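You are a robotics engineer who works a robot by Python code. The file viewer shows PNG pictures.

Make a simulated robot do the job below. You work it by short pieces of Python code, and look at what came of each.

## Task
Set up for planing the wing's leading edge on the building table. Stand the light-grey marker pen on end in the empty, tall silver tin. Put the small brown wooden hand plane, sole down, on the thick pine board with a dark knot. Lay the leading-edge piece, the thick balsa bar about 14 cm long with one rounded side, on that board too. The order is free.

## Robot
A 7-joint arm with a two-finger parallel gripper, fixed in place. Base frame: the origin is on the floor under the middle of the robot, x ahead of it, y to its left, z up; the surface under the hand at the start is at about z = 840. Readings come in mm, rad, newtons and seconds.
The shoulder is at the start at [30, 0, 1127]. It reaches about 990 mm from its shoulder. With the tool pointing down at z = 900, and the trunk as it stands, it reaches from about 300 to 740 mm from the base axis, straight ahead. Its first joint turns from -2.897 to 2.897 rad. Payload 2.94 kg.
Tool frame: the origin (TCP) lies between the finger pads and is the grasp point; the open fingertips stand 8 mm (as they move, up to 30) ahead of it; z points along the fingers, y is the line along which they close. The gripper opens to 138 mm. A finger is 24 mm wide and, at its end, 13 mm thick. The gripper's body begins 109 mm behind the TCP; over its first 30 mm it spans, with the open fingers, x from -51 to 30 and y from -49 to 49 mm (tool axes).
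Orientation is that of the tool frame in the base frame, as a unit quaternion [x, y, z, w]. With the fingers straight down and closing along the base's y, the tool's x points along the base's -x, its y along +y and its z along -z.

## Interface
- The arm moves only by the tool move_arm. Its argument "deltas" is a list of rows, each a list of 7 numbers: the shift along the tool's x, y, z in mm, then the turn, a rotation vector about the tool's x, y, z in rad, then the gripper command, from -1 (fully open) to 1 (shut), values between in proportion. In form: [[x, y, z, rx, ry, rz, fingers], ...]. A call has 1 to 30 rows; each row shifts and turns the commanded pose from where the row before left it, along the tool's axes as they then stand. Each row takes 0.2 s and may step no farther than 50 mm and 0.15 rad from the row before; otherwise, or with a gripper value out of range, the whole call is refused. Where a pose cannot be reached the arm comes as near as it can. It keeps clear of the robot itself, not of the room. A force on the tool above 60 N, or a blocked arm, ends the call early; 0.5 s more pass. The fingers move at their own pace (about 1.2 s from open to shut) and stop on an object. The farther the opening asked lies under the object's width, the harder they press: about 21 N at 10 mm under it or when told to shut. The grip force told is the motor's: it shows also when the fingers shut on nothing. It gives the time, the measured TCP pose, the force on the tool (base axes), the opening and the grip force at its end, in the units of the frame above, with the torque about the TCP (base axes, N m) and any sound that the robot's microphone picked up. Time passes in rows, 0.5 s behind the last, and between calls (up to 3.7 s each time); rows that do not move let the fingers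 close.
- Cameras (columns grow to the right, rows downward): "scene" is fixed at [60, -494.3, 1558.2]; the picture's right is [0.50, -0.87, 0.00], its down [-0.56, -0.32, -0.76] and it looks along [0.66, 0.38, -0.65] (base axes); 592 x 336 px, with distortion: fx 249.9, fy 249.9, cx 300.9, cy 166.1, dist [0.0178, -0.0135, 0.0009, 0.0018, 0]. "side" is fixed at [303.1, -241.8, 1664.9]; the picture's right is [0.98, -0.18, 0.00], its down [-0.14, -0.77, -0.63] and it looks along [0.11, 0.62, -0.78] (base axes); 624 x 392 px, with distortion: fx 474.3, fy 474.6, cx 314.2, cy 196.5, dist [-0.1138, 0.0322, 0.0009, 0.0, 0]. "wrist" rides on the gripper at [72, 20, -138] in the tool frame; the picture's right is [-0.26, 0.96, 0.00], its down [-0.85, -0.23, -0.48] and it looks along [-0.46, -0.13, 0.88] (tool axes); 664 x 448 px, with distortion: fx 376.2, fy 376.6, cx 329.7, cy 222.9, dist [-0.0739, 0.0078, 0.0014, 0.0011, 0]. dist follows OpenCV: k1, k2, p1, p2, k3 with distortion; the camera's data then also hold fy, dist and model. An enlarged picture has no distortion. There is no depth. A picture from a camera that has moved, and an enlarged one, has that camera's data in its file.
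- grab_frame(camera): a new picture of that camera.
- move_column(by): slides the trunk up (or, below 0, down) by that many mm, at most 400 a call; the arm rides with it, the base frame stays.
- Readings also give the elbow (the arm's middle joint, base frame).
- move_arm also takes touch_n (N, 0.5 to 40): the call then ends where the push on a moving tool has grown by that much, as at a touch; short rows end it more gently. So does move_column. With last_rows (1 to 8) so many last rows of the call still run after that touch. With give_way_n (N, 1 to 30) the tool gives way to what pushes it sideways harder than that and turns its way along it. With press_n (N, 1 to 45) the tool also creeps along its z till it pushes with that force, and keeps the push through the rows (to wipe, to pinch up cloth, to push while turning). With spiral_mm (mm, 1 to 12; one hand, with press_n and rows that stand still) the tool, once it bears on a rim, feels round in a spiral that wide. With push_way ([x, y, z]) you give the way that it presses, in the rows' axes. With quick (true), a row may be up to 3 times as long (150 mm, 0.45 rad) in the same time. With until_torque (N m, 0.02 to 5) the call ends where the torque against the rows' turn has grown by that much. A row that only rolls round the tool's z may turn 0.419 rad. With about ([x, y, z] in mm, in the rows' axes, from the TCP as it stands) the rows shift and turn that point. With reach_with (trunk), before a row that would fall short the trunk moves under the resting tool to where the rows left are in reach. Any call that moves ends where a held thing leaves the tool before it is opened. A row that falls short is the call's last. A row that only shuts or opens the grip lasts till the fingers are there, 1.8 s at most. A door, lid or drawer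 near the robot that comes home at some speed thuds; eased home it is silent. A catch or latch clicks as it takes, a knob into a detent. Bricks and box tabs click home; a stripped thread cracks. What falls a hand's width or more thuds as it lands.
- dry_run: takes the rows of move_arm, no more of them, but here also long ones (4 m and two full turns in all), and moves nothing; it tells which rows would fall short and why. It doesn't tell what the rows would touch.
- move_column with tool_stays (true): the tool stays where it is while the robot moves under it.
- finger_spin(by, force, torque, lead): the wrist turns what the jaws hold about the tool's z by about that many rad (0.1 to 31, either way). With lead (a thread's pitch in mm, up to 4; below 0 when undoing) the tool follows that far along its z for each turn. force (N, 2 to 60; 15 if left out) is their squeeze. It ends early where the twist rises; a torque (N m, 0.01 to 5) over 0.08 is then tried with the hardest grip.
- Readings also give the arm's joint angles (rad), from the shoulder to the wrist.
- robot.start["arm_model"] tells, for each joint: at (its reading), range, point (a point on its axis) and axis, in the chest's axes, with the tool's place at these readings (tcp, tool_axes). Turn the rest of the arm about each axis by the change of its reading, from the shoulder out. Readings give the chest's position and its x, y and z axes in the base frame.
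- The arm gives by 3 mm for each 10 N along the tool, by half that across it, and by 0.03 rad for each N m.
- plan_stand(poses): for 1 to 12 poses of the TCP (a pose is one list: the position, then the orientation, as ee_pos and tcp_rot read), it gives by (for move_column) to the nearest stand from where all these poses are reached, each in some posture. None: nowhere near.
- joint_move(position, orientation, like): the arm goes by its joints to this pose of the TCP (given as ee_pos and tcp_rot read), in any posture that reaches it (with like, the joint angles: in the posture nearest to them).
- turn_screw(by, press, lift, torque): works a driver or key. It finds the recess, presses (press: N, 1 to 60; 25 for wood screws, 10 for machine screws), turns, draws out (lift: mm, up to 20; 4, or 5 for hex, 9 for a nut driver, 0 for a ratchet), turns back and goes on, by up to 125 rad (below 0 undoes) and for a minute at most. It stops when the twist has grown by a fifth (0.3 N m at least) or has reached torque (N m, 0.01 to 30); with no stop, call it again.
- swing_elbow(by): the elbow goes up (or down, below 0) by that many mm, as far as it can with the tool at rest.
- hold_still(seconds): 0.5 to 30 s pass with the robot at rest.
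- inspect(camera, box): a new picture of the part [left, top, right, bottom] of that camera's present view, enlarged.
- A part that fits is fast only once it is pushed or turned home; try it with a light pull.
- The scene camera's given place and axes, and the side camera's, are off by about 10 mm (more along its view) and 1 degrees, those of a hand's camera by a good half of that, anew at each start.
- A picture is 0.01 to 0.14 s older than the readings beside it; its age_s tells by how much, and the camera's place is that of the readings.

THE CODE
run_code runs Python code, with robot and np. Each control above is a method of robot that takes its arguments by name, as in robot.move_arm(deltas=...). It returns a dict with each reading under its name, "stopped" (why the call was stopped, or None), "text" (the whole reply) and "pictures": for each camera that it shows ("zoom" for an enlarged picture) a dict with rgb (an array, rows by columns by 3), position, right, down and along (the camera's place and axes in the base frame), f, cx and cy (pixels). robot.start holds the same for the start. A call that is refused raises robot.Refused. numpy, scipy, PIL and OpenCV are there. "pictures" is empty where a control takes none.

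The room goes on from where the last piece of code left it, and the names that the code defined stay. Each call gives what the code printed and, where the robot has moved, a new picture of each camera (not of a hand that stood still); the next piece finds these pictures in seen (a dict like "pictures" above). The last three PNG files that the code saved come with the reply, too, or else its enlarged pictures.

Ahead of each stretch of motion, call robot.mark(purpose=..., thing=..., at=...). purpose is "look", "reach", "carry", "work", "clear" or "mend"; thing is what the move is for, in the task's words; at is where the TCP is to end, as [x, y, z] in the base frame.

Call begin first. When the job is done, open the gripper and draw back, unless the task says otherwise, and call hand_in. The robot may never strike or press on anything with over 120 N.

Request:
begin()

```text
The code runs in /workdir/runs/start0.
time: 0.0
ee_pos: [245.8, 351.5, 1205.9]
tcp_rot: [-0.001, 1.0, -0.001, 0.0]
contact_force: [-0.5, 0.2, 0.0]
moment: [0.01, 0.02, 0.03]
width: 138.0
gripper_force: 0.0
joint angles: [-1.035, 0.073, -0.017, 1.609, 0.002, 1.457, 1.018]
elbow: [61.5, 51.5, 1482.5]
trunk travel left (down, up): [-347.0, 107.0]
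chest position: [-0.1, -0.2, 1125.7]
chest axes: [[1.0, 0.0004, 0.0], [-0.0004, 1.0, 0.0], [0.0, 0.0, 1.0]]
at 0 s; pictures: scene, wrist, side
```

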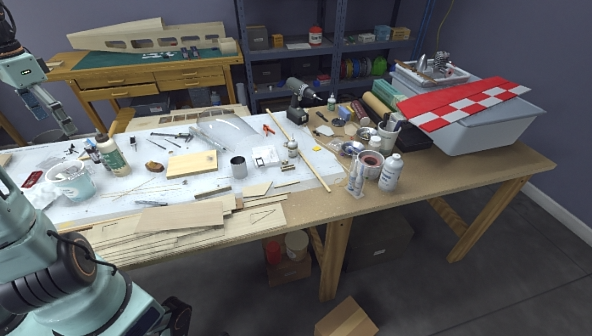

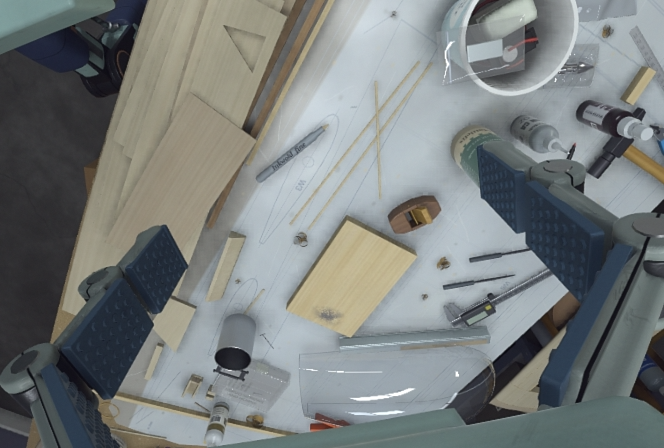

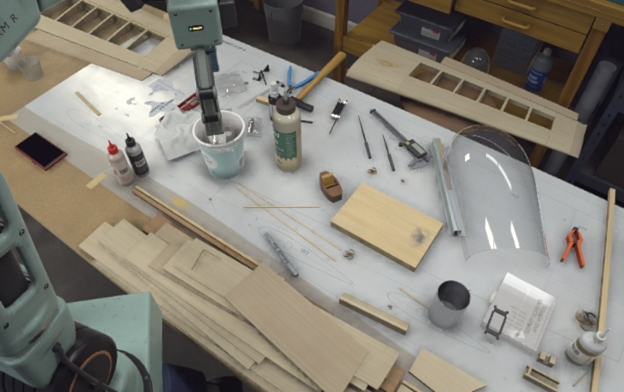

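```python
import numpy as np, cv2
from PIL import Image
print(robot.start.keys())
print(robot.start['text'])
print(robot.start['arm_model'])
for k,v in robot.start['pictures'].items():
    print(k,{a:b for a,b in v.items() if a!='rgb'}, v['rgb'].shape)
z1=robot.inspect(camera='side',box=[230,150,500,392])
z2=robot.inspect(camera='wrist',box=[150,90,510,448])
z3=robot.inspect(camera='scene',box=[100,120,320,240])
for z in (z1,z2,z3):
    print(z['text']); print({a:b for a,b in z['pictures']['zoom'].items() if a!='rgb'}, z['pictures']['zoom']['rgb'].shape)
```

```text
dict_keys(['stopped', 'text', 'time', 'ee_pos', 'tcp_rot', 'contact_force', 'moment', 'width', 'gripper_force', 'joint angles', 'elbow', 'trunk travel left (down, up)', 'chest position', 'chest axes', 'pictures', 'arm_model'])
time: 0.0
ee_pos: [245.8, 351.5, 1205.9]
tcp_rot: [-0.001, 1.0, -0.001, 0.0]
contact_force: [-0.5, 0.2, 0.0]
moment: [0.01, 0.02, 0.03]
width: 138.0
gripper_force: 0.0
joint angles: [-1.035, 0.073, -0.017, 1.609, 0.002, 1.457, 1.018]
elbow: [61.5, 51.5, 1482.5]
trunk travel left (down, up): [-347.0, 107.0]
chest position: [-0.1, -0.2, 1125.7]
chest axes: [[1.0, 0.0004, 0.0], [-0.0004, 1.0, 0.0], [0.0, 0.0, 1.0]]
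{'at': [-1.03446, 0.074, -0.01658, 1.60972, 0.00122, 1.45787, 1.017], 'range': [[-2.86234, 2.86234], [-1.46608, 2.05949], [-2.56563, 2.56563], [0.03491, 2.56563], [-2.86234, 2.86234], [-2.00713, 2.00713], [-3.00197, 3.00197]], 'point': [[30.0, 0.0, -140.0], [30.0, 0.0, 0.0], [34.1, 6.9, 107.7], [61.5, 51.9, 356.5], [122.0, 149.9, 377.9], [246.2, 351.1, 351.0], [246.2, 351.1, 281.0]], 'axis': [[0.0, 0.0, -1.0], [-0.8596, 0.511, 0.0], [0.0378, 0.0636, 0.9973], [-0.851, 0.5252, -0.0012], [0.522, 0.8455, -0.1126], [-0.8509, 0.5253, 0.0], [0.0001, 0.0, -1.0]], 'slides': [False, False, False, False, False, False, False], 'tcp': [246.2, 351.1, 79.0], 'tool_axes': [[-1.0, -0.0006, -0.0001], [-0.0006, 1.0, 0.0], [0.0001, 0.0, -1.0]]}
scene {'position': array([  60. , -494.3, 1558.2]), 'right': array([ 0.4972, -0.8677,  0.    ]), 'down': array([-0.5622, -0.3221, -0.7617]), 'along': array([ 0.6609,  0.3787, -0.6479]), 'f': 249.9, 'cx': 300.9, 'cy': 166.1, 'fy': 249.9, 'dist': array([ 0.0178, -0.0135,  0.0009,  0.0018,  0.    ]), 'model': 'radial', 'age_s': 0.052} (336, 592, 3)
wrist {'position': array([ 174.1,  370. , 1344.7]), 'right': array([2.598e-01, 9.656e-01, 4.000e-04]), 'down': array([ 0.8487, -0.2285,  0.477 ]), 'along': array([ 0.4608, -0.1236, -0.8789]), 'f': 376.2, 'cx': 329.7, 'cy': 222.9, 'fy': 376.6, 'dist': array([-0.0739,  0.0078,  0.0014,  0.0011,  0.    ]), 'model': 'radial', 'age_s': 0.033} (448, 664, 3)
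side {'position': array([ 303.1, -241.8, 1664.9]), 'right': array([ 0.9831, -0.1831,  0.    ]), 'down': array([-0.1427, -0.7665, -0.6262]), 'along': array([ 0.1146,  0.6156, -0.7797]), 'f': 474.3, 'cx': 314.2, 'cy': 196.5, 'fy': 474.6, 'dist': array([-0.1138,  0.0322,  0.0009,  0.    ,  0.    ]), 'model': 'radial', 'age_s': 0.106} (392, 624, 3)
1.56 times; it has an f, cx and cy of its own
{'position': array([ 303.1, -241.8, 1664.9]), 'right': array([ 0.9831, -0.1831,  0.    ]), 'down': array([-0.1427, -0.7665, -0.6262]), 'along': array([ 0.1146,  0.6156, -0.7797]), 'f': 738.0, 'cx': 229.1, 'cy': 73.6, 'age_s': 0.106} (388, 624, 3)
1.20 times; it has an f, cx and cy of its own
{'position': array([ 174.1,  370. , 1344.7]), 'right': array([2.598e-01, 9.656e-01, 4.000e-04]), 'down': array([ 0.8487, -0.2285,  0.477 ]), 'along': array([ 0.4608, -0.1236, -0.8789]), 'f': 452.6, 'cx': 332.1, 'cy': 164.5, 'age_s': 0.033} (447, 664, 3)
2.69 times; it has an f, cx and cy of its own
{'position': array([  60. , -494.3, 1558.2]), 'right': array([ 0.4972, -0.8677,  0.    ]), 'down': array([-0.5622, -0.3221, -0.7617]), 'along': array([ 0.6609,  0.3787, -0.6479]), 'f': 673.2, 'cx': 540.6, 'cy': 130.1, 'age_s': 0.052} (335, 592, 3)
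at 0 s; pictures: 002_zoom.png, 003_zoom.png, 004_zoom.png
```

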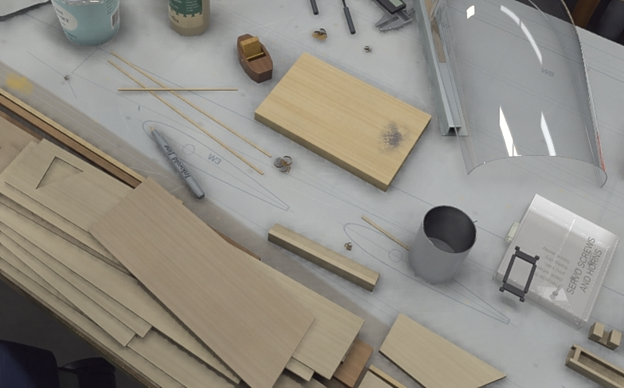

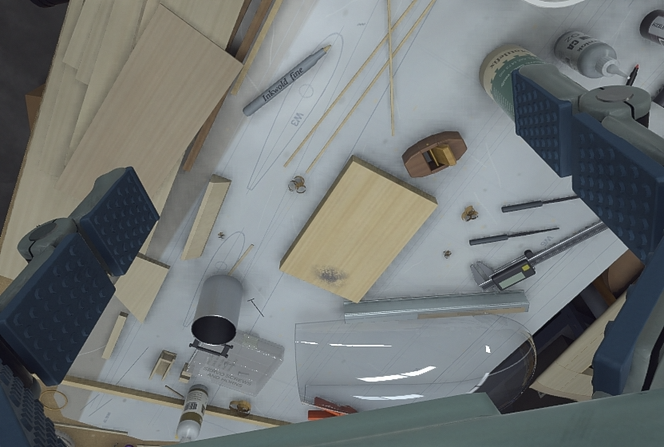

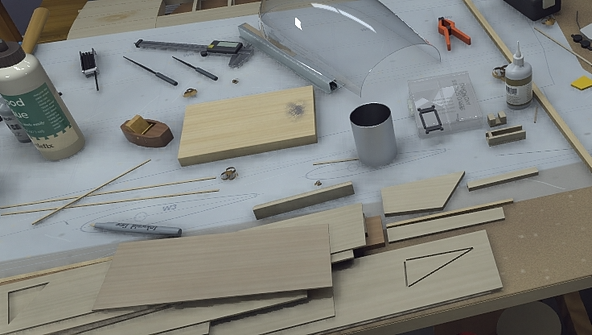

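```python
from scipy.spatial.transform import Rotation as Rot
def ray(p,u,v):
    if 'dist' in p and p['dist'] is not None:
        K=np.array([[p['f'],0,p['cx']],[0,p.get('fy',p['f']),p['cy']],[0,0,1]])
        x,y=cv2.undistortPointsIter(np.array([[[u,v]]],float),K,np.array(p['dist']),None,None,(3,100,1e-9))[0,0]
    else:
        x=(u-p['cx'])/p['f']; y=(v-p['cy'])/p['f']
    d=p['right']*x+p['down']*y+p['along']
    return np.array(p['position'],float), d/np.linalg.norm(d)
def onz(p,u,v,z):
    o,d=ray(p,u,v); return o+d*(z-o[2])/d[2]
def proj(p,P):
    d=np.array(P,float)-p['position']; x=d@p['right']/(d@p['along']); y=d@p['down']/(d@p['along'])
    if 'dist' in p and p['dist'] is not None:
        k1,k2,p1,p2,k3=p['dist']; r2=x*x+y*y; s=1+k1*r2+k2*r2**2+k3*r2**3
        x,y=x*s+2*p1*x*y+p2*(r2+2*x*x), y*s+p1*(r2+2*y*y)+2*p2*x*y
    return np.array([p['cx']+p['f']*x,p['cy']+p.get('fy',p['f'])*y])
def tri(obs):
    A=np.zeros((3,3));b=np.zeros(3);rs=[ray(*o) for o in obs]
    for o,d in rs:
        M=np.eye(3)-np.outer(d,d);A+=M;b+=M@o
    P=np.linalg.solve(A,b)
    return P,[float(np.linalg.norm(np.cross(P-o,d))) for o,d in rs]
np.set_printoptions(precision=3,suppress=True,linewidth=150)
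Z={}
def zoom(name,cam,c,w):
    asp={'side':392/624,'wrist':448/664,'scene':336/592}[cam]
    h=w*asp
    r=robot.inspect(camera=cam,box=[int(c[0]-w/2),int(c[1]-h/2),int(c[0]+w/2),int(c[1]+h/2)])
    Z[name]=r['pictures']['zoom']; return Z[name]
def sheet(names,fn,cols=2):
    ims=[Z[n]['rgb'] for n in names]
    H=max(i.shape[0] for i in ims);W=max(i.shape[1] for i in ims)
    rows=(len(ims)+cols-1)//cols
    S=np.zeros((rows*H,cols*W,3),np.uint8)
    for k,i in enumerate(ims):
        S[(k//cols)*H:(k//cols)*H+i.shape[0],(k%cols)*W:(k%cols)*W+i.shape[1]]=i
    Image.fromarray(S).save(fn)
zoom('pen_side','side',(282,254),104)
zoom('pen_wrist','wrist',(293,153),110)
zoom('pen_scene','scene',(151,203),98)
```

```text
at 0 s; pictures: 005_zoom.png, 006_zoom.png, 007_zoom.png
```

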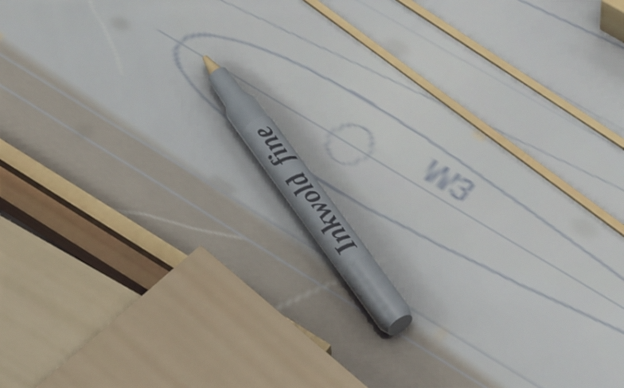

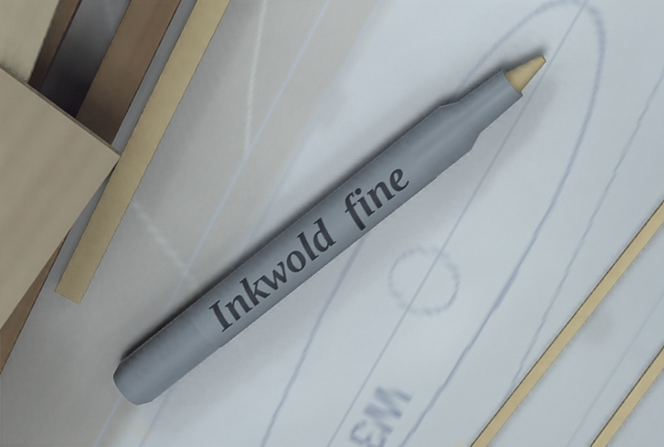

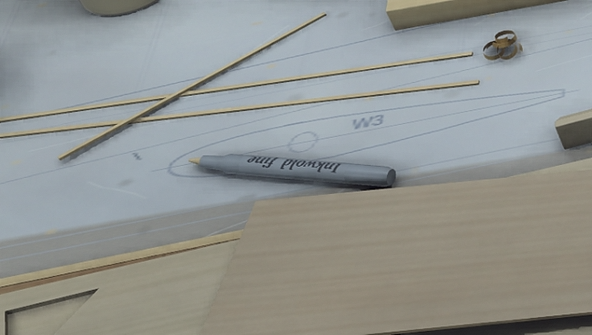

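```python
zoom('pl_side','side',(332,186),104)
zoom('pl_wrist','wrist',(414,214),110)
zoom('pl_scene','scene',(155,167),98)
```

```text
at 0 s; pictures: 008_zoom.png, 009_zoom.png, 010_zoom.png
```

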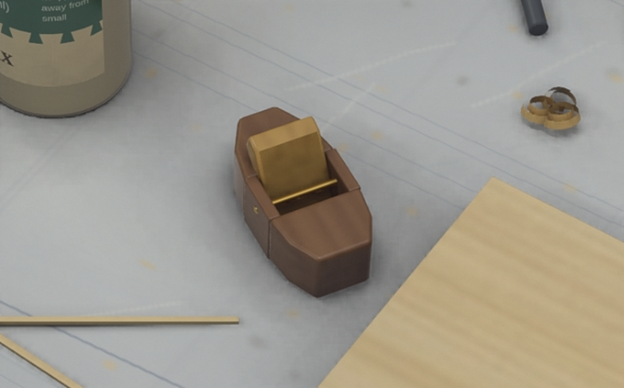

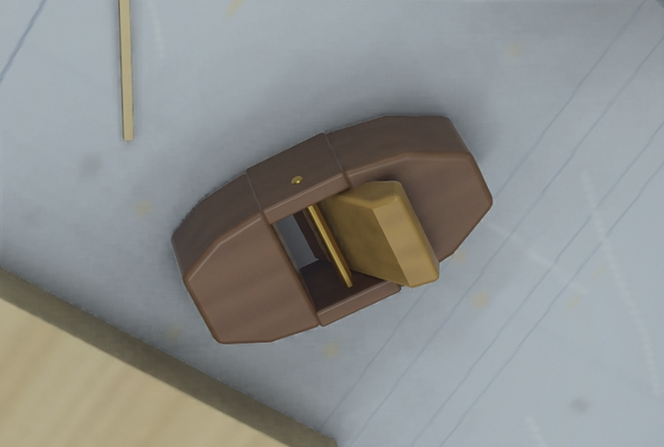

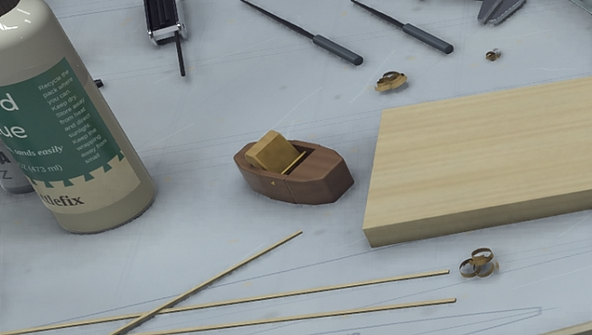

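```python
zoom('bar_side','side',(374,313),104)
zoom('bar_wrist','wrist',(226,266),130)
zoom('bar_scene','scene',(214,192),98)
```

```text
at 0 s; pictures: 011_zoom.png, 012_zoom.png, 013_zoom.png
```

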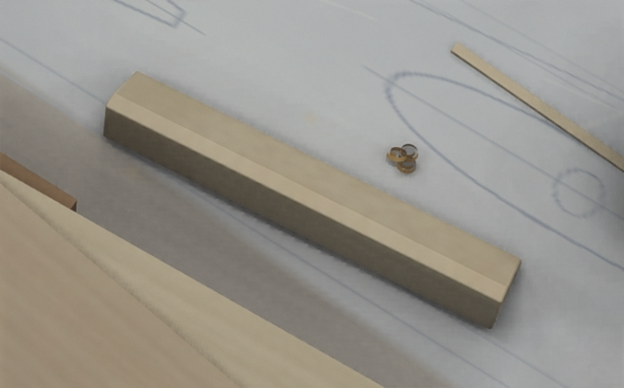

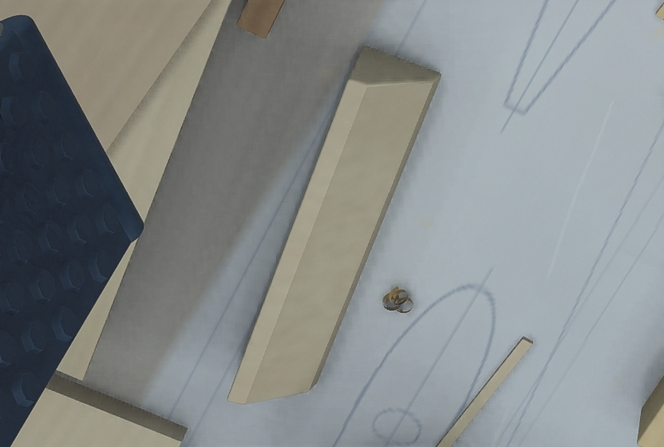

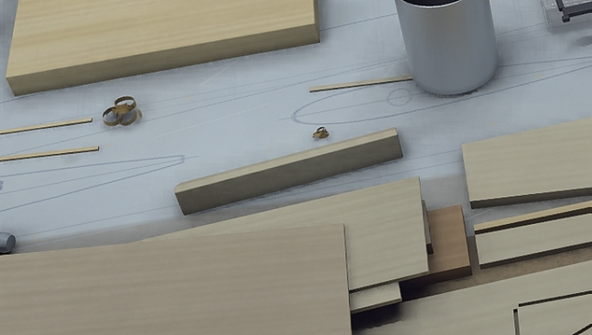

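```python
zoom('tin_side','side',(450,304),104)
zoom('tin_wrist','wrist',(236,343),120)
zoom('tin_scene','scene',(238,167),98)
```

```text
at 0 s; pictures: 014_zoom.png, 015_zoom.png, 016_zoom.png
```

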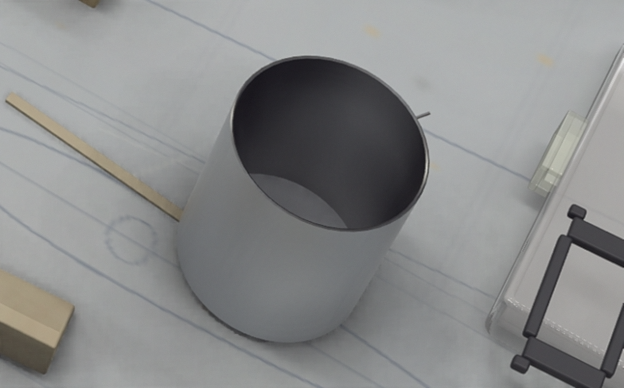

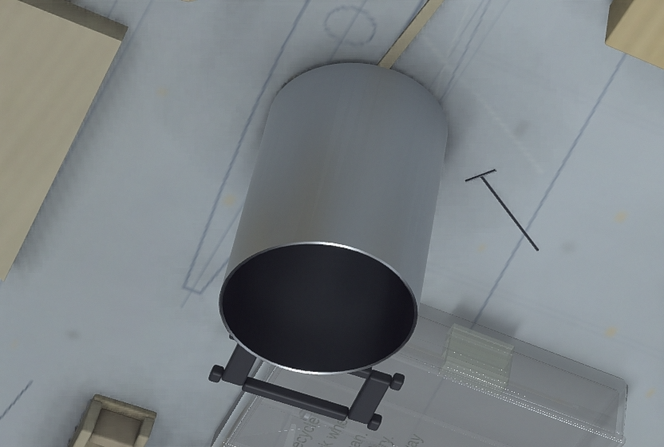

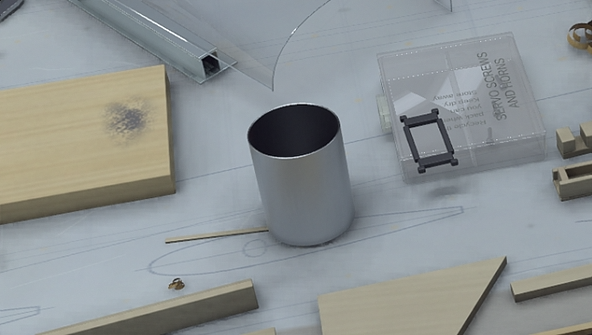

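```python
zoom('bd_side','side',(387,226),160)
zoom('bd_wrist','wrist',(351,277),210)
zoom('bd_scene','scene',(192,164),98)
```

```text
at 0 s; pictures: 017_zoom.png, 018_zoom.png, 019_zoom.png
```

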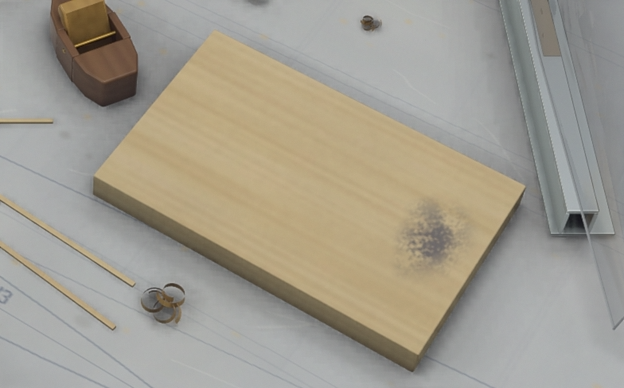

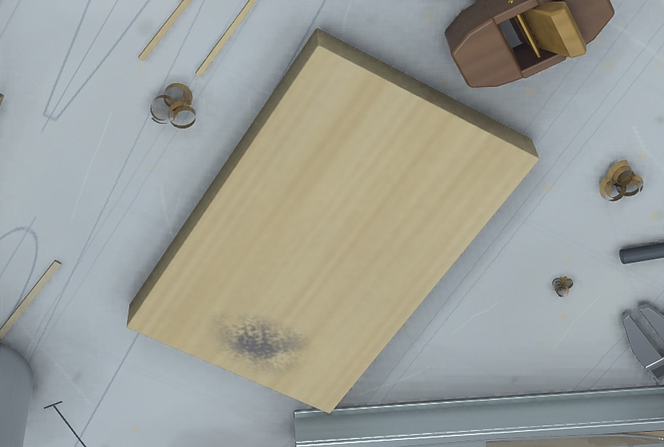

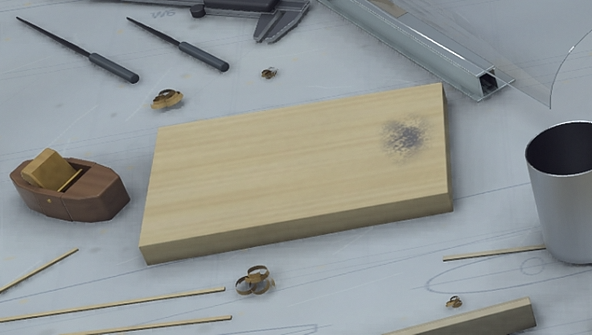

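```python
from scipy.optimize import least_squares
OB={
'A':[('bd_side',94,177),('bd_wrist',318,44),('bd_scene',139,246)],
'B':[('bd_side',216,31),('bd_wrist',538,156),('bd_scene',158,128)],
'C':[('bd_side',526,186),('bd_wrist',331,412),('bd_scene',442,83)],
'D':[('bd_side',417,355),('bd_wrist',127,325),('bd_scene',448,193)],
'Ab':[('bd_side',94,194),('bd_wrist',318,28),('bd_scene',147,264)],
'Db':[('bd_side',413,371),('bd_wrist',130,305),('bd_scene',453,211)],
'pentip':[('pen_side',204,56),('pen_wrist',545,58),('pen_scene',190,161)],
'penend':[('pen_side',400,325),('pen_wrist',124,388),('pen_scene',392,178)],
'st1':[('pl_side',239,321),('pl_wrist',128,140),('pl_scene',301,233)],
'st2':[('bar_side',455,48),('bar_wrist',529,340),('bar_scene',310,89)],
'st3':[('bd_side',134,284),('bd_wrist',199,74),('bd_scene',224,289)],
'st4':[('bd_side',115,328),('bd_wrist',142,58),('bd_scene',231,318)],
'circ':[('pen_side',350,144),('pen_wrist',424,280),('pen_scene',303,141)],
'circ2':[('bar_side',579,192),('bar_wrist',397,428),('bar_scene',399,97)],
'bar1':[('bar_side',104,136),('bar_wrist',364,46),('bar_scene',184,215)],
'bar2':[('bar_side',501,303),('bar_wrist',229,400),('bar_scene',398,136)],
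'pin':[('pl_side',256,210),('pl_wrist',297,180),('pl_scene',273,183)],
'tinc':[('tin_side',330,143),('tin_wrist',319,307),('tin_scene',294,131)],
}
for k,o in OB.items():
    P,e=tri([(Z[n],u,v) for n,u,v in o]);print(k,P,np.round(e,1))
def camof(n): return n.split('_')[1]
def corr(p,c):
    q=dict(p);R=Rot.from_rotvec(c[3:6]).as_matrix()
    M=np.array([p['right'],p['down'],p['along']]).T
    q['position']=p['position']+M@c[:3]
    M2=M@R
    q['right'],q['down'],q['along']=M2.T
    return q
cams=['side','wrist','scene']
def BA(OB,flat=('Ab','Db','circ','circ2','bar1'),z0=840,zs=3,extra=None):
    keys=list(OB)
    x0=np.concatenate([np.zeros(18),[z0]]+[tri([(Z[n],u,v) for n,u,v in OB[k]])[0] for k in keys])
    def res(x):
        r=[]
        C={c:x[6*i:6*i+6] for i,c in enumerate(cams)}
        for c in cams:
            s=0.6 if c=='wrist' else 1
            r+=list(C[c][:3]/(np.array([6,6,10])*s));r+=list(C[c][3:]/(0.01*s))
        cache={}
        PP={}
        for j,k in enumerate(keys):
            P=x[19+3*j:22+3*j];PP[k]=P
            for n,u,v in OB[k]:
                if n not in cache: cache[n]=corr(Z[n],C[camof(n)])
                r+=list((proj(cache[n],P)-[u,v])/1.5)
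            if k in flat: r.append((P[2]-x[18])/0.5)
        r.append((x[18]-z0)/zs)
        if extra: r+=extra(PP)
        return np.array(r)
    s=least_squares(res,x0,loss='soft_l1',x_scale='jac')
    C={c:s.x[6*i:6*i+6] for i,c in enumerate(cams)}
    P={k:s.x[19+3*j:22+3*j] for j,k in enumerate(keys)}
    print('cost',s.cost,'ztable',s.x[18]);print(C)
    for k in keys: print(k,P[k],[np.round(proj(corr(Z[n],C[camof(n)]),P[k])-[u,v],1).tolist() for n,u,v in OB[k]])
    return C,P,s.x[18]
C,PT,zt=BA(OB)
```

```text
A [431.673 326.996 872.313] [15.1  7.6 12.9]
B [520.164 415.694 874.198] [17.1  9.4 15.3]
C [660.748 278.505 872.969] [15.6 10.  15.3]
D [571.205 188.49  871.54 ] [14.1  9.  13.3]
Ab [431.963 327.54  855.761] [15.4  7.5 13. ]
Db [571.445 188.462 855.288] [14.4  9.  13.3]
pentip [293.176 337.106 858.944] [13.3  4.8 10.6]
penend [344.065 220.038 857.842] [12.9  6.1 10.3]
st1 [418.786 380.159 856.039] [15.2  6.3 12.7]
st2 [533.175 160.942 854.837] [14.3  8.4 13. ]
st3 [441.745 266.083 854.575] [14.4  7.3 12.2]
st4 [426.417 241.95  853.575] [14.2  7.1 11.9]
circ [338.129 295.746 854.275] [14.   6.3 11.2]
circ2 [557.145 104.411 854.865] [13.8  8.4 12.5]
bar1 [413.268 150.956 853.17 ] [13.3  7.  11.2]
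bar2 [517.054  66.003 873.106] [12.8  7.7 11.5]
pin [431.641 416.361 873.961] [15.7  7.1 13.3]
tinc [602.277  92.881 927.644] [13.6  8.7 13.1]
cost 9.895218405064247 ztable 839.5380059519968
{'side': array([-3.784,  0.697,  2.256,  0.003, -0.007, -0.001]), 'wrist': array([-0.075,  0.597, -0.639, -0.   ,  0.006,  0.001]), 'scene': array([ 1.108, -2.547,  1.066, -0.022,  0.012,  0.006])}
A [433.524 330.29  856.406] [[-0.1, -0.4], [0.0, 0.6], [-0.1, 1.3]]
B [524.425 421.518 856.104] [[-1.8, 0.0], [0.5, 1.5], [0.7, 1.0]]
C [666.228 281.371 855.749] [[0.2, 0.2], [0.0, 0.0], [-0.3, 0.0]]
D [574.226 189.57  856.206] [[0.4, 0.3], [0.1, 0.3], [-0.9, 0.5]]
Ab [433.811 330.975 839.521] [[-0.5, -0.8], [-0.1, 0.4], [0.5, 0.7]]
Db [574.588 189.594 839.526] [[-0.1, 0.5], [0.2, 0.3], [-0.3, -0.1]]
pentip [292.768 340.271 844.762] [[1.6, 0.3], [-0.2, -0.7], [-0.7, -1.1]]
penend [343.607 220.99  844.874] [[-0.4, 1.1], [0.4, 0.4], [-0.8, -0.5]]
st1 [421.032 384.73  839.948] [[0.3, -0.2], [-0.3, -0.8], [0.5, -2.3]]
st2 [535.613 161.526 839.337] [[0.1, -0.7], [-0.3, -0.1], [0.5, 0.8]]
st3 [443.25  268.15  839.406] [[-0.2, 0.3], [0.1, 0.1], [0.0, -0.2]]
st4 [427.509 243.536 838.876] [[-0.4, 0.1], [0.1, 0.0], [0.3, -0.3]]
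circ [337.966 298.205 839.46 ] [[-0.2, -0.4], [-0.1, 0.6], [-0.4, 1.2]]
circ2 [559.729 104.351 839.645] [[0.1, 0.1], [0.2, -0.5], [0.4, -0.4]]
bar1 [413.664 151.12  839.526] [[-0.2, -0.3], [-0.1, 0.1], [0.5, 0.1]]
bar2 [518.577  65.436 859.595] [[0.3, 0.1], [-0.2, -0.6], [-0.2, -0.9]]
pin [434.384 422.109 856.715] [[0.2, -0.1], [-0.1, -0.2], [-0.1, -0.2]]
tinc [605.383  92.541 913.913] [[-0.3, -0.0], [0.1, 0.1], [0.5, -0.1]]
at 0 s; pictures: none, as the robot has not moved
```

```python
zoom('o1_scene','scene',(362,140),150)
zoom('o2_side','side',(170,110),300)
zoom('o3_side','side',(490,308),264)
```

```text
at 0 s; pictures: 020_zoom.png, 021_zoom.png, 022_zoom.png
```

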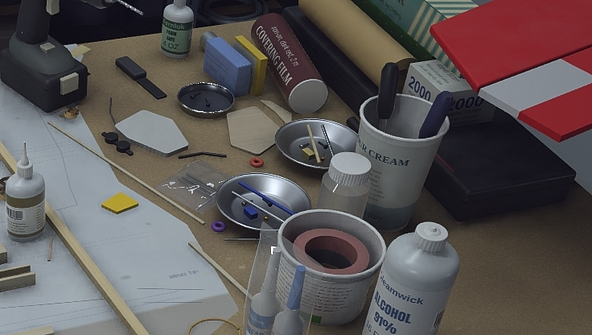

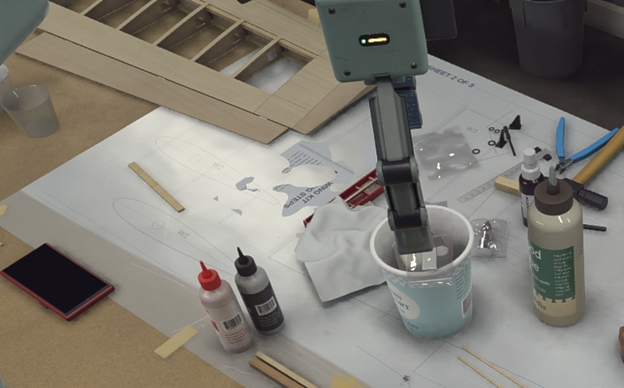

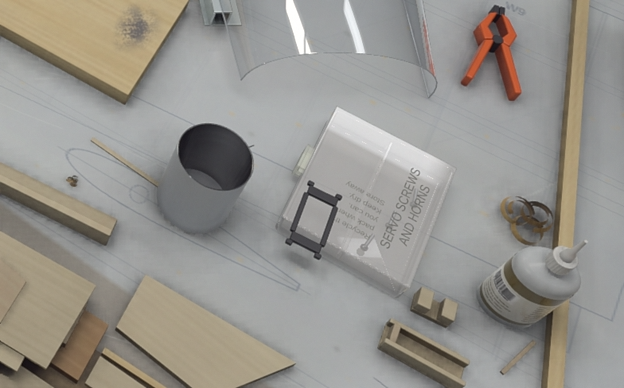

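```python
def ZC(n): return corr(Z[n],C[camof(n)])
def T(*o): 
    P,e=tri([(ZC(n),u,v) for n,u,v in o]); print(P,np.round(e,1)); return P
print('bar')
b_nb0=T(('bar_side',104,136),('bar_wrist',364,46),('bar_scene',184,215))
b_nt0=T(('bar_side',107,105),('bar_wrist',350,81),('bar_scene',176,193))
b_t20=T(('bar_side',116,93),('bar_wrist',366,85),('bar_scene',176,186))
b_ft0=T(('bar_side',137,71),('bar_wrist',434,80))
b_fb0=onz(ZC('bar_wrist'),441,72,839.5);print(b_fb0)
b_nb1=T(('bar_side',491,328),('bar_scene',403,157))
b_nt1=T(('bar_side',501,303),('bar_wrist',229,400),('bar_scene',398,136))
b_t21=T(('bar_side',509,288),('bar_wrist',244,404),('bar_scene',395,128))
b_ft1=T(('bar_side',521,260),('bar_wrist',310,391))
ax=b_nb1-b_nb0;ax[2]=0;L=np.linalg.norm(ax);ax/=L;nn=np.array([-ax[1],ax[0],0]);print(L,ax,np.degrees(np.arctan2(ax[1],ax[0])))
for p in (b_nb0,b_nt0,b_t20,b_ft0,b_fb0,b_nb1,b_nt1,b_t21,b_ft1): print((p-b_nb0)@ax,(p-b_nb0)@nn,p[2]-839.5)
print('tin rim')
for n,pts in (('tin_side',[(231,120),(300,55),(429,165),(360,231)]),('tin_wrist',[(219,303),(319,242),(419,312),(319,374)])):
    for u,v in pts:
        p=onz(ZC(n),u,v,913.9);print(p,np.linalg.norm(p[:2]-PT['tinc'][:2]))
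print('plane')
T(('pl_side',316,260),('pl_wrist',185,279))
T(('pl_side',371,240),('pl_wrist',219,342))
T(('pl_side',238,119),('pl_wrist',471,153))
T(('pl_side',277,106),('pl_wrist',493,203))
T(('pl_side',317,297),('pl_wrist',171,238))
T(('pl_side',271,220),('pl_wrist',263,213))
T(('pl_side',361,189),('pl_wrist',321,326))
T(('pl_side',246,180),('pl_wrist',343,173))
T(('pl_side',314,117),('pl_wrist',438,275))
T(('pl_side',250,137),('pl_wrist',400,183))
zoom('barend_wrist','wrist',(237,237),60)
zoom('glue_side','side',(288,130),160)
zoom('glue_scene','scene',(105,158),98)
```

```text
bar
[413.59  151.177 839.659] [0.2 0.1 0.2]
[414.138 151.406 859.859] [0.3 0.2 0.3]
[417.646 155.307 859.745] [0.2 0.6 0.5]
[428.549 169.56  844.23 ] [0.1 0.1]
[428.73  170.819 839.5  ]
[518.669  66.136 838.696] [0. 0.]
[518.604  65.396 859.306] [0.2 0.4 0.4]
[521.745  69.822 860.413] [0.6 0.5 0.6]
[533.287  83.928 844.039] [0.2 0.2]
135.17958712295476 [ 0.777 -0.629  0.   ] -38.98347009192403
0.0 0.0 0.15868555140536955
0.28148631023057286 0.5231460776401741 20.358521075455997
0.5548595797714583 5.761895311994689 20.244916817381636
0.062457461341725834 23.700161528870108 4.729718406645816
-0.5882098071834855 24.792312772588872 0.0
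135.17958712295476 -2.6585368223681997e-15 -0.8039959738489415
135.59418983572033 -0.616009617951086 19.806282790537125
135.25177983692262 4.799841840382112 20.913402287814165
135.35004201078004 23.026441147353218 4.539150869762807
tin rim
[578.469 105.276 913.9  ] 29.775437076069725
[607.134 122.746 913.9  ] 30.25649878202758
[632.159  80.176 913.9  ] 29.49278088616367
[603.767  63.572 913.9  ] 29.0136863543668
[595.681  63.658 913.9  ] 30.468913759446483
[579.474 103.046 913.9  ] 27.95760655469624
[615.588 121.417 913.9  ] 30.62691786158746
[633.374  81.26  913.9  ] 30.178763017899456
plane
[450.57  390.108 862.812] [0.4 0.4]
[471.667 395.419 862.367] [0.4 0.4]
[435.165 463.064 862.277] [0.1 0.1]
[450.71  466.884 861.859] [0.3 0.3]
[451.157 389.988 840.495] [0.1 0.1]
[438.018 411.957 862.254] [0.2 0.2]
[473.712 420.837 861.79 ] [0. 0.]
[432.44  432.5   862.341] [0.1 0.1]
[461.169 449.686 872.113] [0.5 0.5]
[435.329 444.712 870.936] [1.2 1.2]
at 0 s; pictures: 023_zoom.png, 024_zoom.png, 025_zoom.png
```

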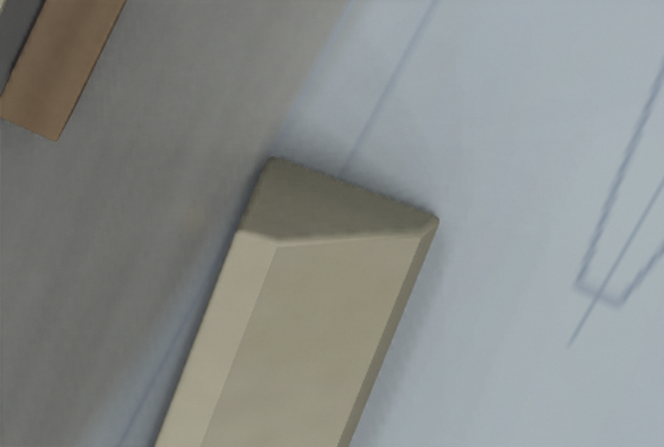

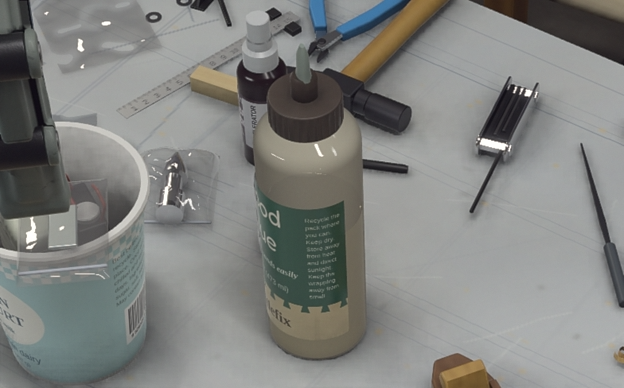

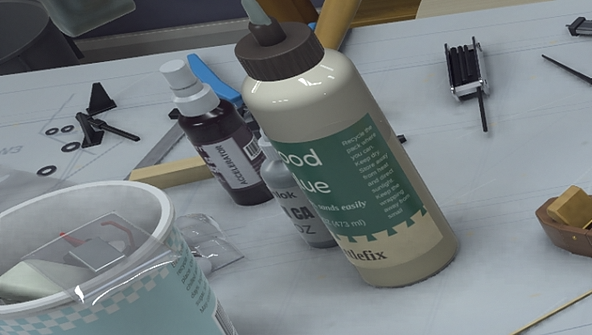

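```python
print('glue cap top centre');g1=T(('glue_side',305,95),('glue_scene',274,39))
print('nozzle base');T(('glue_side',304,77),('glue_scene',262,20))
for z in (1000,1020,1030,1040,1050): print(z,onz(ZC('glue_side'),302,45,z))
print('base front',onz(ZC('glue_side'),317,360,839.5),onz(ZC('glue_side'),267,322,845),onz(ZC('glue_side'),367,322,845))
zoom('hand_scene','scene',(52,75),100)
r=robot.inspect(camera='scene',box=[0,0,240,150]);Z['hand2_scene']=r['pictures']['zoom']
zoom('hand_side','side',(205,92),290)
zoom('tub_wrist','wrist',(510,80),230)
```

```text
glue cap top centre
[ 374.528  524.042 1024.384] [0. 0.]
nozzle base
[ 373.999  520.978 1039.645] [0.4 0.4]
1000 [ 381.921  597.61  1000.   ]
1020 [ 379.434  572.324 1020.   ]
1030 [ 378.191  559.681 1030.   ]
1040 [ 376.948  547.038 1040.   ]
1050 [ 375.705  534.395 1050.   ]
base front [368.531 496.876 839.5  ] [342.064 528.968 845.   ] [403.211 517.661 845.   ]
at 0 s; pictures: 027_zoom.png, 028_zoom.png, 029_zoom.png
```

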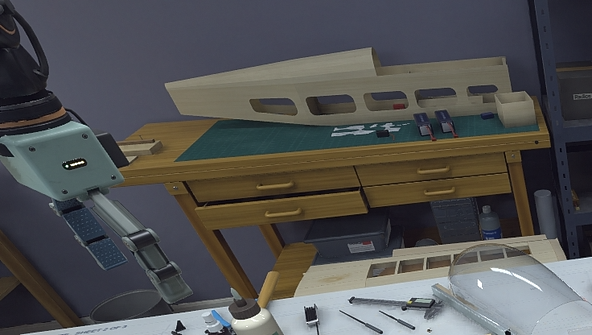

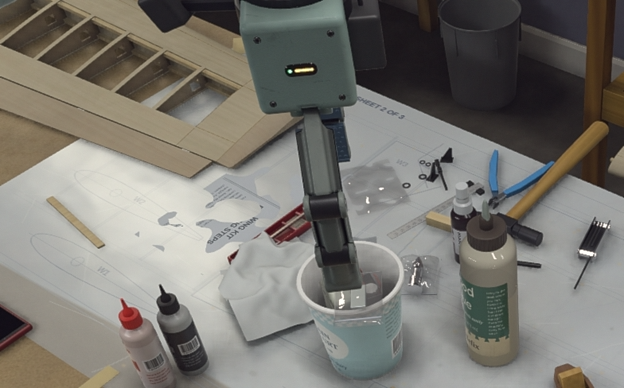

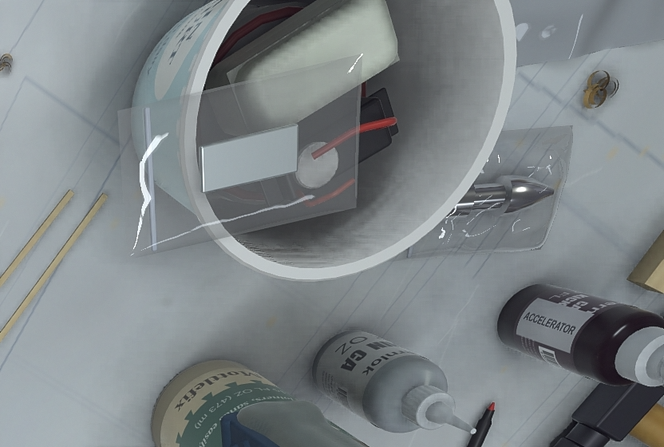

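```python
Image.fromarray(Z['hand_scene']['rgb']).save('hs.png')
st=robot.start
def pose(r): return np.array(r['ee_pos'],float),Rot.from_quat(r['tcp_rot']).as_matrix()
p0,R0=pose(st)
def ony(p,u,v,y):
    o,d=ray(p,u,v); return o+d*(y-o[1])/d[1]
for nm,uv,y in (('dark right low',(386,66),331),('dark right top',(378,15),331),('body',(357,105),302.5),('body',(261,113),302.5),('cam',(137,2),355),('cam',(165,32),355)):
    print(nm,R0.T@(ony(ZC('hand_side'),*uv,y)-p0))
# tub rim
for z in (940,950,960,970):
    a=[onz(ZC('hand_side'),u,v,z)[:2] for u,v in ((296,285),(405,280),(352,325),(365,242))]
    b=[onz(ZC('tub_wrist'),u,v,z)[:2] for u,v in ((183,150),(310,281),(517,50),(470,200))]
    def cf(P):
        P=np.array(P);A=np.c_[2*P,np.ones(len(P))];s=np.linalg.lstsq(A,(P**2).sum(1),rcond=None)[0];return s[:2],np.sqrt(s[2]+s[0]**2+s[1]**2)
    print(z,cf(a),cf(b))
am=st['arm_model']
def fk(q,chest=np.array([0,0,1126.5]),full=False):
    M=np.eye(4);pts=[]
    for i in range(7):
        a=np.array(am['axis'][i]);a=a/np.linalg.norm(a);c=np.array(am['point'][i])
        pts.append(M[:3,:3]@c+M[:3,3]+chest)
        R=Rot.from_rotvec(a*(q[i]-am['at'][i])).as_matrix()
        N=np.eye(4);N[:3,:3]=R;N[:3,3]=c-R@c;M=M@N
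    p=M[:3,:3]@np.array(am['tcp'])+M[:3,3]+chest;R=M[:3,:3]@np.array(am['tool_axes']).T
    return (p,R,pts) if full else (p,R)
print(fk(st['joint angles']))
zoom('fl_wrist','wrist',(150,270),170);zoom('fr_wrist','wrist',(510,190),170)
sheet(['fl_wrist','fr_wrist'],'f.png')
```

```text
dark right low [ -51.59   -20.846 -121.228]
dark right top [ -51.258  -20.914 -155.708]
body [ -30.106  -49.287 -113.379]
body [  29.166  -49.172 -114.832]
cam [  91.902    3.352 -165.689]
cam [  81.564    3.373 -145.234]
940 (array([224.588, 560.255]), np.float64(63.392868059848524)) (array([232.014, 554.289]), np.float64(60.240661604967485))
950 (array([225.625, 549.178]), np.float64(62.5157057982537)) (array([230.591, 549.742]), np.float64(58.75524266328424))
960 (array([226.662, 538.102]), np.float64(61.638543536651156)) (array([229.167, 545.195]), np.float64(57.269823721596325))
970 (array([227.699, 527.025]), np.float64(60.76138127505444)) (array([227.744, 540.647]), np.float64(55.784404779907))
(array([ 246.164,  351.541, 1206.166]), array([[-1.   ,  0.   ,  0.001],
       [ 0.   ,  1.   ,  0.003],
       [-0.001,  0.003, -1.   ]]))
at 0 s; pictures: hs.png, f.png
```

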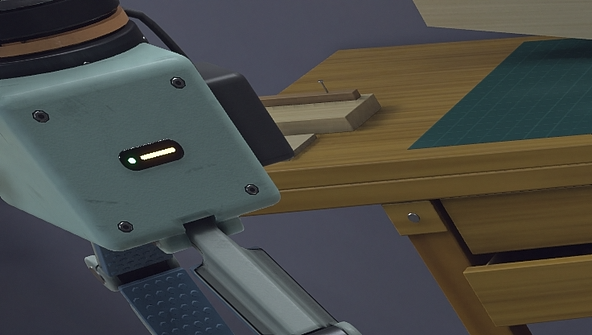

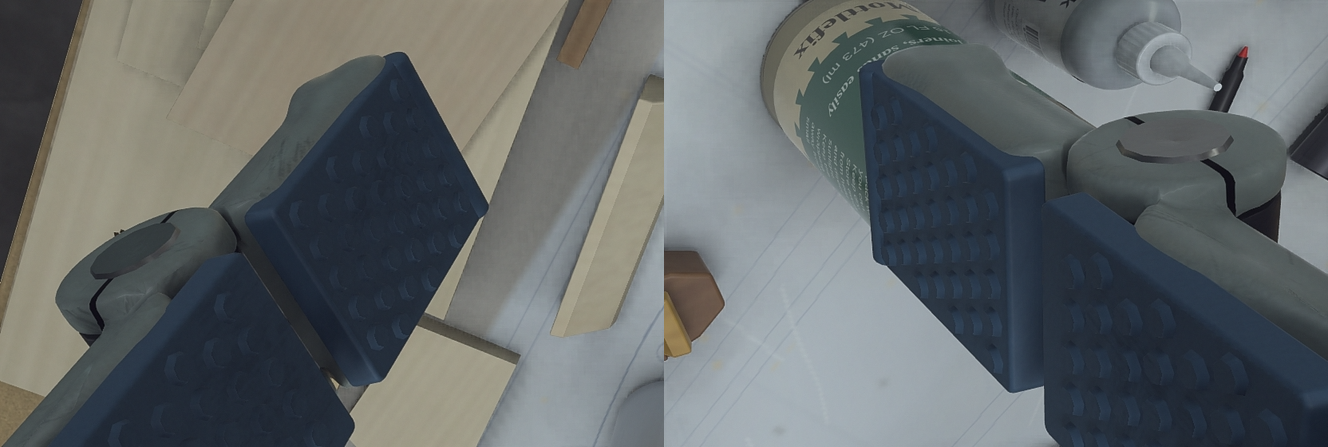

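```python
def Rdown(ydeg,tilt=0):
    a=np.radians(ydeg);y=np.array([np.cos(a),np.sin(a),0]);z=np.array([0,0,-1.]);x=np.cross(y,z)
    return np.array([x,y,z]).T@Rot.from_rotvec([0,np.radians(tilt),0]).as_matrix()
def gcmd(w): return float(np.clip(1-2*w/138,-1,1))
def bez(P,t):
    P=[np.array(p,float) for p in P]
    while len(P)>1: P=[a*(1-t)+b*t for a,b in zip(P[:-1],P[1:])]
    return P[0]
def sstep(t,a,b):
    s=np.clip((t-a)/(b-a),0,1);return s*s*(3-2*s)
def path(ctrl,Ra,Rb,wa,wb,rot=(0,1),grip=(0,0.7),vmax=42,wmax=0.135,ramp=2.5):
    ts=np.linspace(0,1,801);rv=Rot.from_matrix(Ra.T@Rb).as_rotvec();ang=np.linalg.norm(rv)
    P=np.array([bez(ctrl,t) for t in ts]);S=sstep(ts,*rot)
    c=((np.linalg.norm(np.diff(P,axis=0),axis=1)/vmax)**4+(np.diff(S)*ang/wmax)**4)**.25+1e-9
    c=np.r_[0,np.cumsum(c)];n=max(2,int(np.ceil(c[-1]+ramp)))
    tt=np.linspace(0,n,n*50+1);v=np.minimum(1,np.minimum(tt,n-tt)/ramp+0.02);s=np.r_[0,np.cumsum((v[1:]+v[:-1])/2)];s/=s[-1]
    tk=np.interp(s[50::50]*c[-1],c,ts)
    return [(bez(ctrl,t),Ra@Rot.from_rotvec(rv*sstep(t,*rot)).as_matrix(),wa+(wb-wa)*float(np.clip((t-grip[0])/(grip[1]-grip[0]),0,1))) for t in tk]
def torows(p,R,W):
    rows=[]
    for q,S,w in W:
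        rows.append([float(v) for v in np.r_[R.T@(q-p),Rot.from_matrix(R.T@S).as_rotvec(),gcmd(w)]]);p,R=q,S
    return rows
def quat(R): return [float(v) for v in Rot.from_matrix(R).as_quat()]
Rpl=Rdown(194.2);Rbar=Rdown(231);Rpen=Rdown(203,45);Rtin=Rdown(203,-45)
print(Rpen,Rtin)
poses=[[453,427,873]+quat(Rpl),[474,118,870]+quat(Rbar),[300,322,875]+quat(Rpen),[610,80,950]+quat(Rtin),[540,340,890]+quat(Rdown(225))]
print(robot.plan_stand(poses=poses)['text'])
hov=np.array([453.2,426.7,950])
W=path([p0,[400,385,1150],hov+[0,0,110],hov],R0,Rpl,138,68,rot=(0,0.85))
rows=torows(p0,R0,W);print(len(rows));print(np.array(rows))
print(robot.dry_run(deltas=rows)['text'])
# model IK along the whole job, to see the wrist's joints
rng=np.array(am['range'])
def ik(p,R,q0,chest=np.array([0,0,1126.5])):
    q0=np.clip(q0,rng[:,0]+1e-3,rng[:,1]-1e-3)
    def f(q):
        a,B=fk(q,chest);return np.r_[(a-p)/100,Rot.from_matrix(B@R.T).as_rotvec()*3,(q-q0)*0.02]
    s=least_squares(f,q0,bounds=(rng[:,0],rng[:,1]));return s.x,np.linalg.norm(s.fun[:6])
def sim(q,seq):
    p,R=fk(q)
    for nm,pb,Rb in seq:
        em=0
        for a,B,w in path([p,pb],R,Rb,0,0): q,e=ik(a,B,q);em=max(em,e)
        p,R=np.array(pb,float),Rb;print(nm,q,round(em,3),'elbow',fk(q,full=True)[2][3].round(),'wrist',fk(q,full=True)[2][5].round())
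    return q
qq=sim(np.array(st['joint angles']),[('plane',[453,427,873],Rpl),('bar',[474,118,870],Rbar),('board',[530,285,890],Rdown(225)),('pen',[300,322,875],Rpen)])
for yd in (203,170,140,110): sim(qq,[('tin%d'%yd,[605,92,1030],Rdown(yd,-45)),('in',[605,92,950],Rdown(yd,-45))])
```

```text
[[ 0.276 -0.921  0.276]
 [-0.651 -0.391 -0.651]
 [ 0.707  0.    -0.707]] [[ 0.276 -0.921 -0.276]
 [-0.651 -0.391  0.651]
 [-0.707  0.    -0.707]]
by: 0.0
19
[[ -8.081   1.773   2.991  -0.     -0.     -0.002  -0.974]
 [-22.258   5.13    8.972  -0.     -0.     -0.031  -0.901]
 [-29.114   6.481  13.569  -0.     -0.     -0.099  -0.796]
 [-22.358   3.293  12.018  -0.     -0.     -0.122  -0.71 ]
 [-17.625   0.817  10.693  -0.     -0.     -0.126  -0.636]
 [-14.731  -0.882  10.031  -0.     -0.     -0.127  -0.57 ]
 [-12.677  -2.154   9.724  -0.     -0.     -0.128  -0.509]
 [-11.063  -3.158   9.642  -0.     -0.     -0.128  -0.45 ]
 [ -9.708  -3.97    9.734  -0.     -0.     -0.128  -0.391]
 [ -8.52   -4.638   9.988  -0.     -0.     -0.128  -0.333]
 [ -7.454  -5.192  10.421  -0.     -0.     -0.128  -0.274]
 [ -6.484  -5.661  11.086  -0.     -0.     -0.128  -0.213]
 [ -5.604  -6.076  12.098  -0.     -0.     -0.128  -0.148]
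 [ -4.821  -6.489  13.725  -0.     -0.     -0.128  -0.077]
 [ -4.179  -7.025  16.722  -0.     -0.     -0.127   0.008]
 [ -3.858  -8.133  24.402  -0.     -0.     -0.121   0.014]
 [ -2.839  -7.357  36.548  -0.     -0.     -0.037   0.014]
 [ -0.755  -1.89   24.699   0.      0.      0.      0.014]
 [ -0.058  -0.134   8.796   0.      0.      0.      0.014]]
every row is in reach
plane [-0.66   0.897  0.215  1.328 -0.208  0.938 -0.899] 0.0 elbow [ 264.  191. 1325.] wrist [ 453.  427. 1145.]
bar [ 0.039  0.62   0.371  1.933 -0.355  0.652 -1.907] 0.0 elbow [ 266.    3. 1401.] wrist [ 474.  118. 1142.]
board [-0.289  0.825  0.354  1.451 -0.325  0.924 -1.622] 0.0 elbow [ 301.   93. 1347.] wrist [ 530.  285. 1162.]
pen [-1.171  0.884  0.038  1.62  -0.563  1.312 -0.427] 0.0 elbow [ 146.  277. 1328.] wrist [ 225.  499. 1067.]
tin203 [ 0.311  0.988  0.405  0.95   0.368  1.599 -2.047] 0.0 elbow [ 337.  -84. 1298.] wrist [ 680.  -85. 1222.]
in [ 0.31   1.085  0.389  1.     0.349  1.48  -2.128] 0.0 elbow [ 351.  -89. 1267.] wrist [ 680.  -85. 1142.]
tin170 [ 0.459  0.68   0.41   1.535  0.631  1.034 -1.882] 0.0 elbow [ 261.  -99. 1387.] wrist [ 572.  -97. 1222.]
in [ 0.46   0.812  0.411  1.57   0.642  0.908 -1.996] 0.0 elbow [ 289. -113. 1352.] wrist [ 572.  -97. 1142.]
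tin140 [ 0.631  0.499  0.632  1.915  0.824  0.489 -1.678] 0.0 elbow [ 201. -100. 1429.] wrist [ 481.  -55. 1222.]
in [ 0.687  0.709  0.713  1.95   0.875  0.304 -1.877] 0.0 elbow [ 241. -144. 1383.] wrist [ 481.  -55. 1142.]
tin110 [ 0.509  0.359  0.661  2.121 -0.15  -0.027 -0.165] 0.0 elbow [ 173.  -56. 1454.] wrist [ 424.   26. 1222.]
in [ 0.338  0.52   0.468  2.158 -0.116 -0.24  -0.24 ] 0.0 elbow [ 229.  -53. 1424.] wrist [ 424.   26. 1142.]
at 0 s; pictures: scene, wrist, side
```

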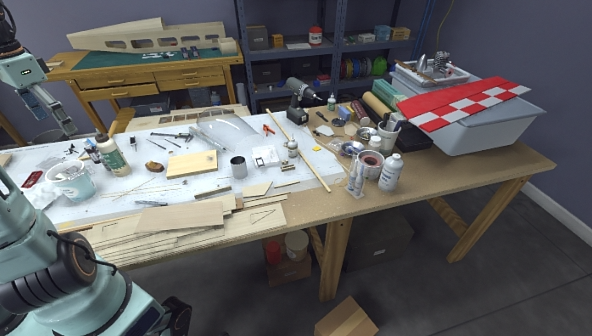

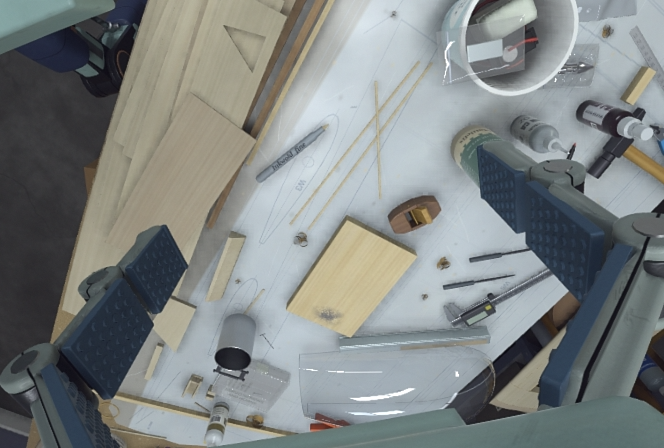

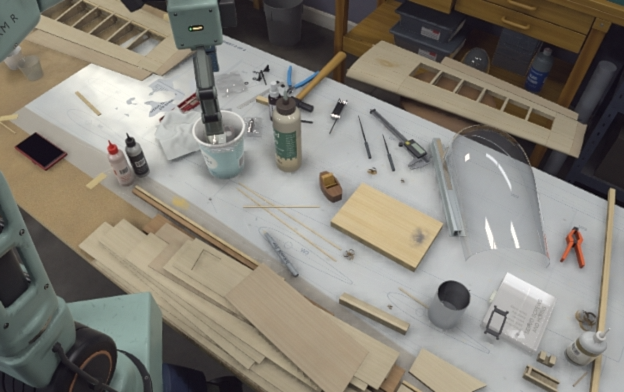

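```python
LOG=[]
def go(W,frm=None,**kw):
    global last,cmd
    p,R=frm if frm is not None else pose(last)
    r=robot.move_arm(deltas=torows(p,R,W),**kw);last=r;cmd=(W[-1][0],W[-1][1]);LOG.append(r)
    print(r['text']);a,B=pose(r)
    print('stopped',r['stopped'],'| err',a-W[-1][0],Rot.from_matrix(B@W[-1][1].T).as_rotvec());return r
last=st
robot.mark(purpose='reach',thing='small brown wooden hand plane',at=[453.2,426.7,874])
hov=np.array([453.2,426.7,940])
W=path([p0,[400,375,1150],hov+[0,0,110],hov],R0,Rpl,138,68,rot=(0,0.85))
r=go(W)
print(r['pictures'].keys())
```

```text
time: 4.3
ee_pos: [453.8, 425.0, 940.4]
tcp_rot: [0.789, -0.615, -0.001, -0.001]
contact_force: [-0.1, 0.1, -0.2]
moment: [0.04, -0.01, 0.0]
width: 68.5
gripper_force: 0.1
joint angles: [-0.679, 0.794, 0.18, 1.304, -0.145, 1.056, -0.941]
elbow: [245.1, 182.5, 1357.0]
joints allow a turn about the tool's z of: [4.538, -2.443]
trunk travel left (down, up): [-347.0, 107.0]
chest position: [-0.2, -0.2, 1125.3]
chest axes: [[1.0, 0.0, 0.0001], [0.0, 1.0, 0.0], [-0.0001, 0.0, 1.0]]
stopped None | err [ 0.6 -1.7  0.4] [ 0.003  0.    -0.001]
dict_keys([])
at 4 s; pictures: scene, wrist, side
```

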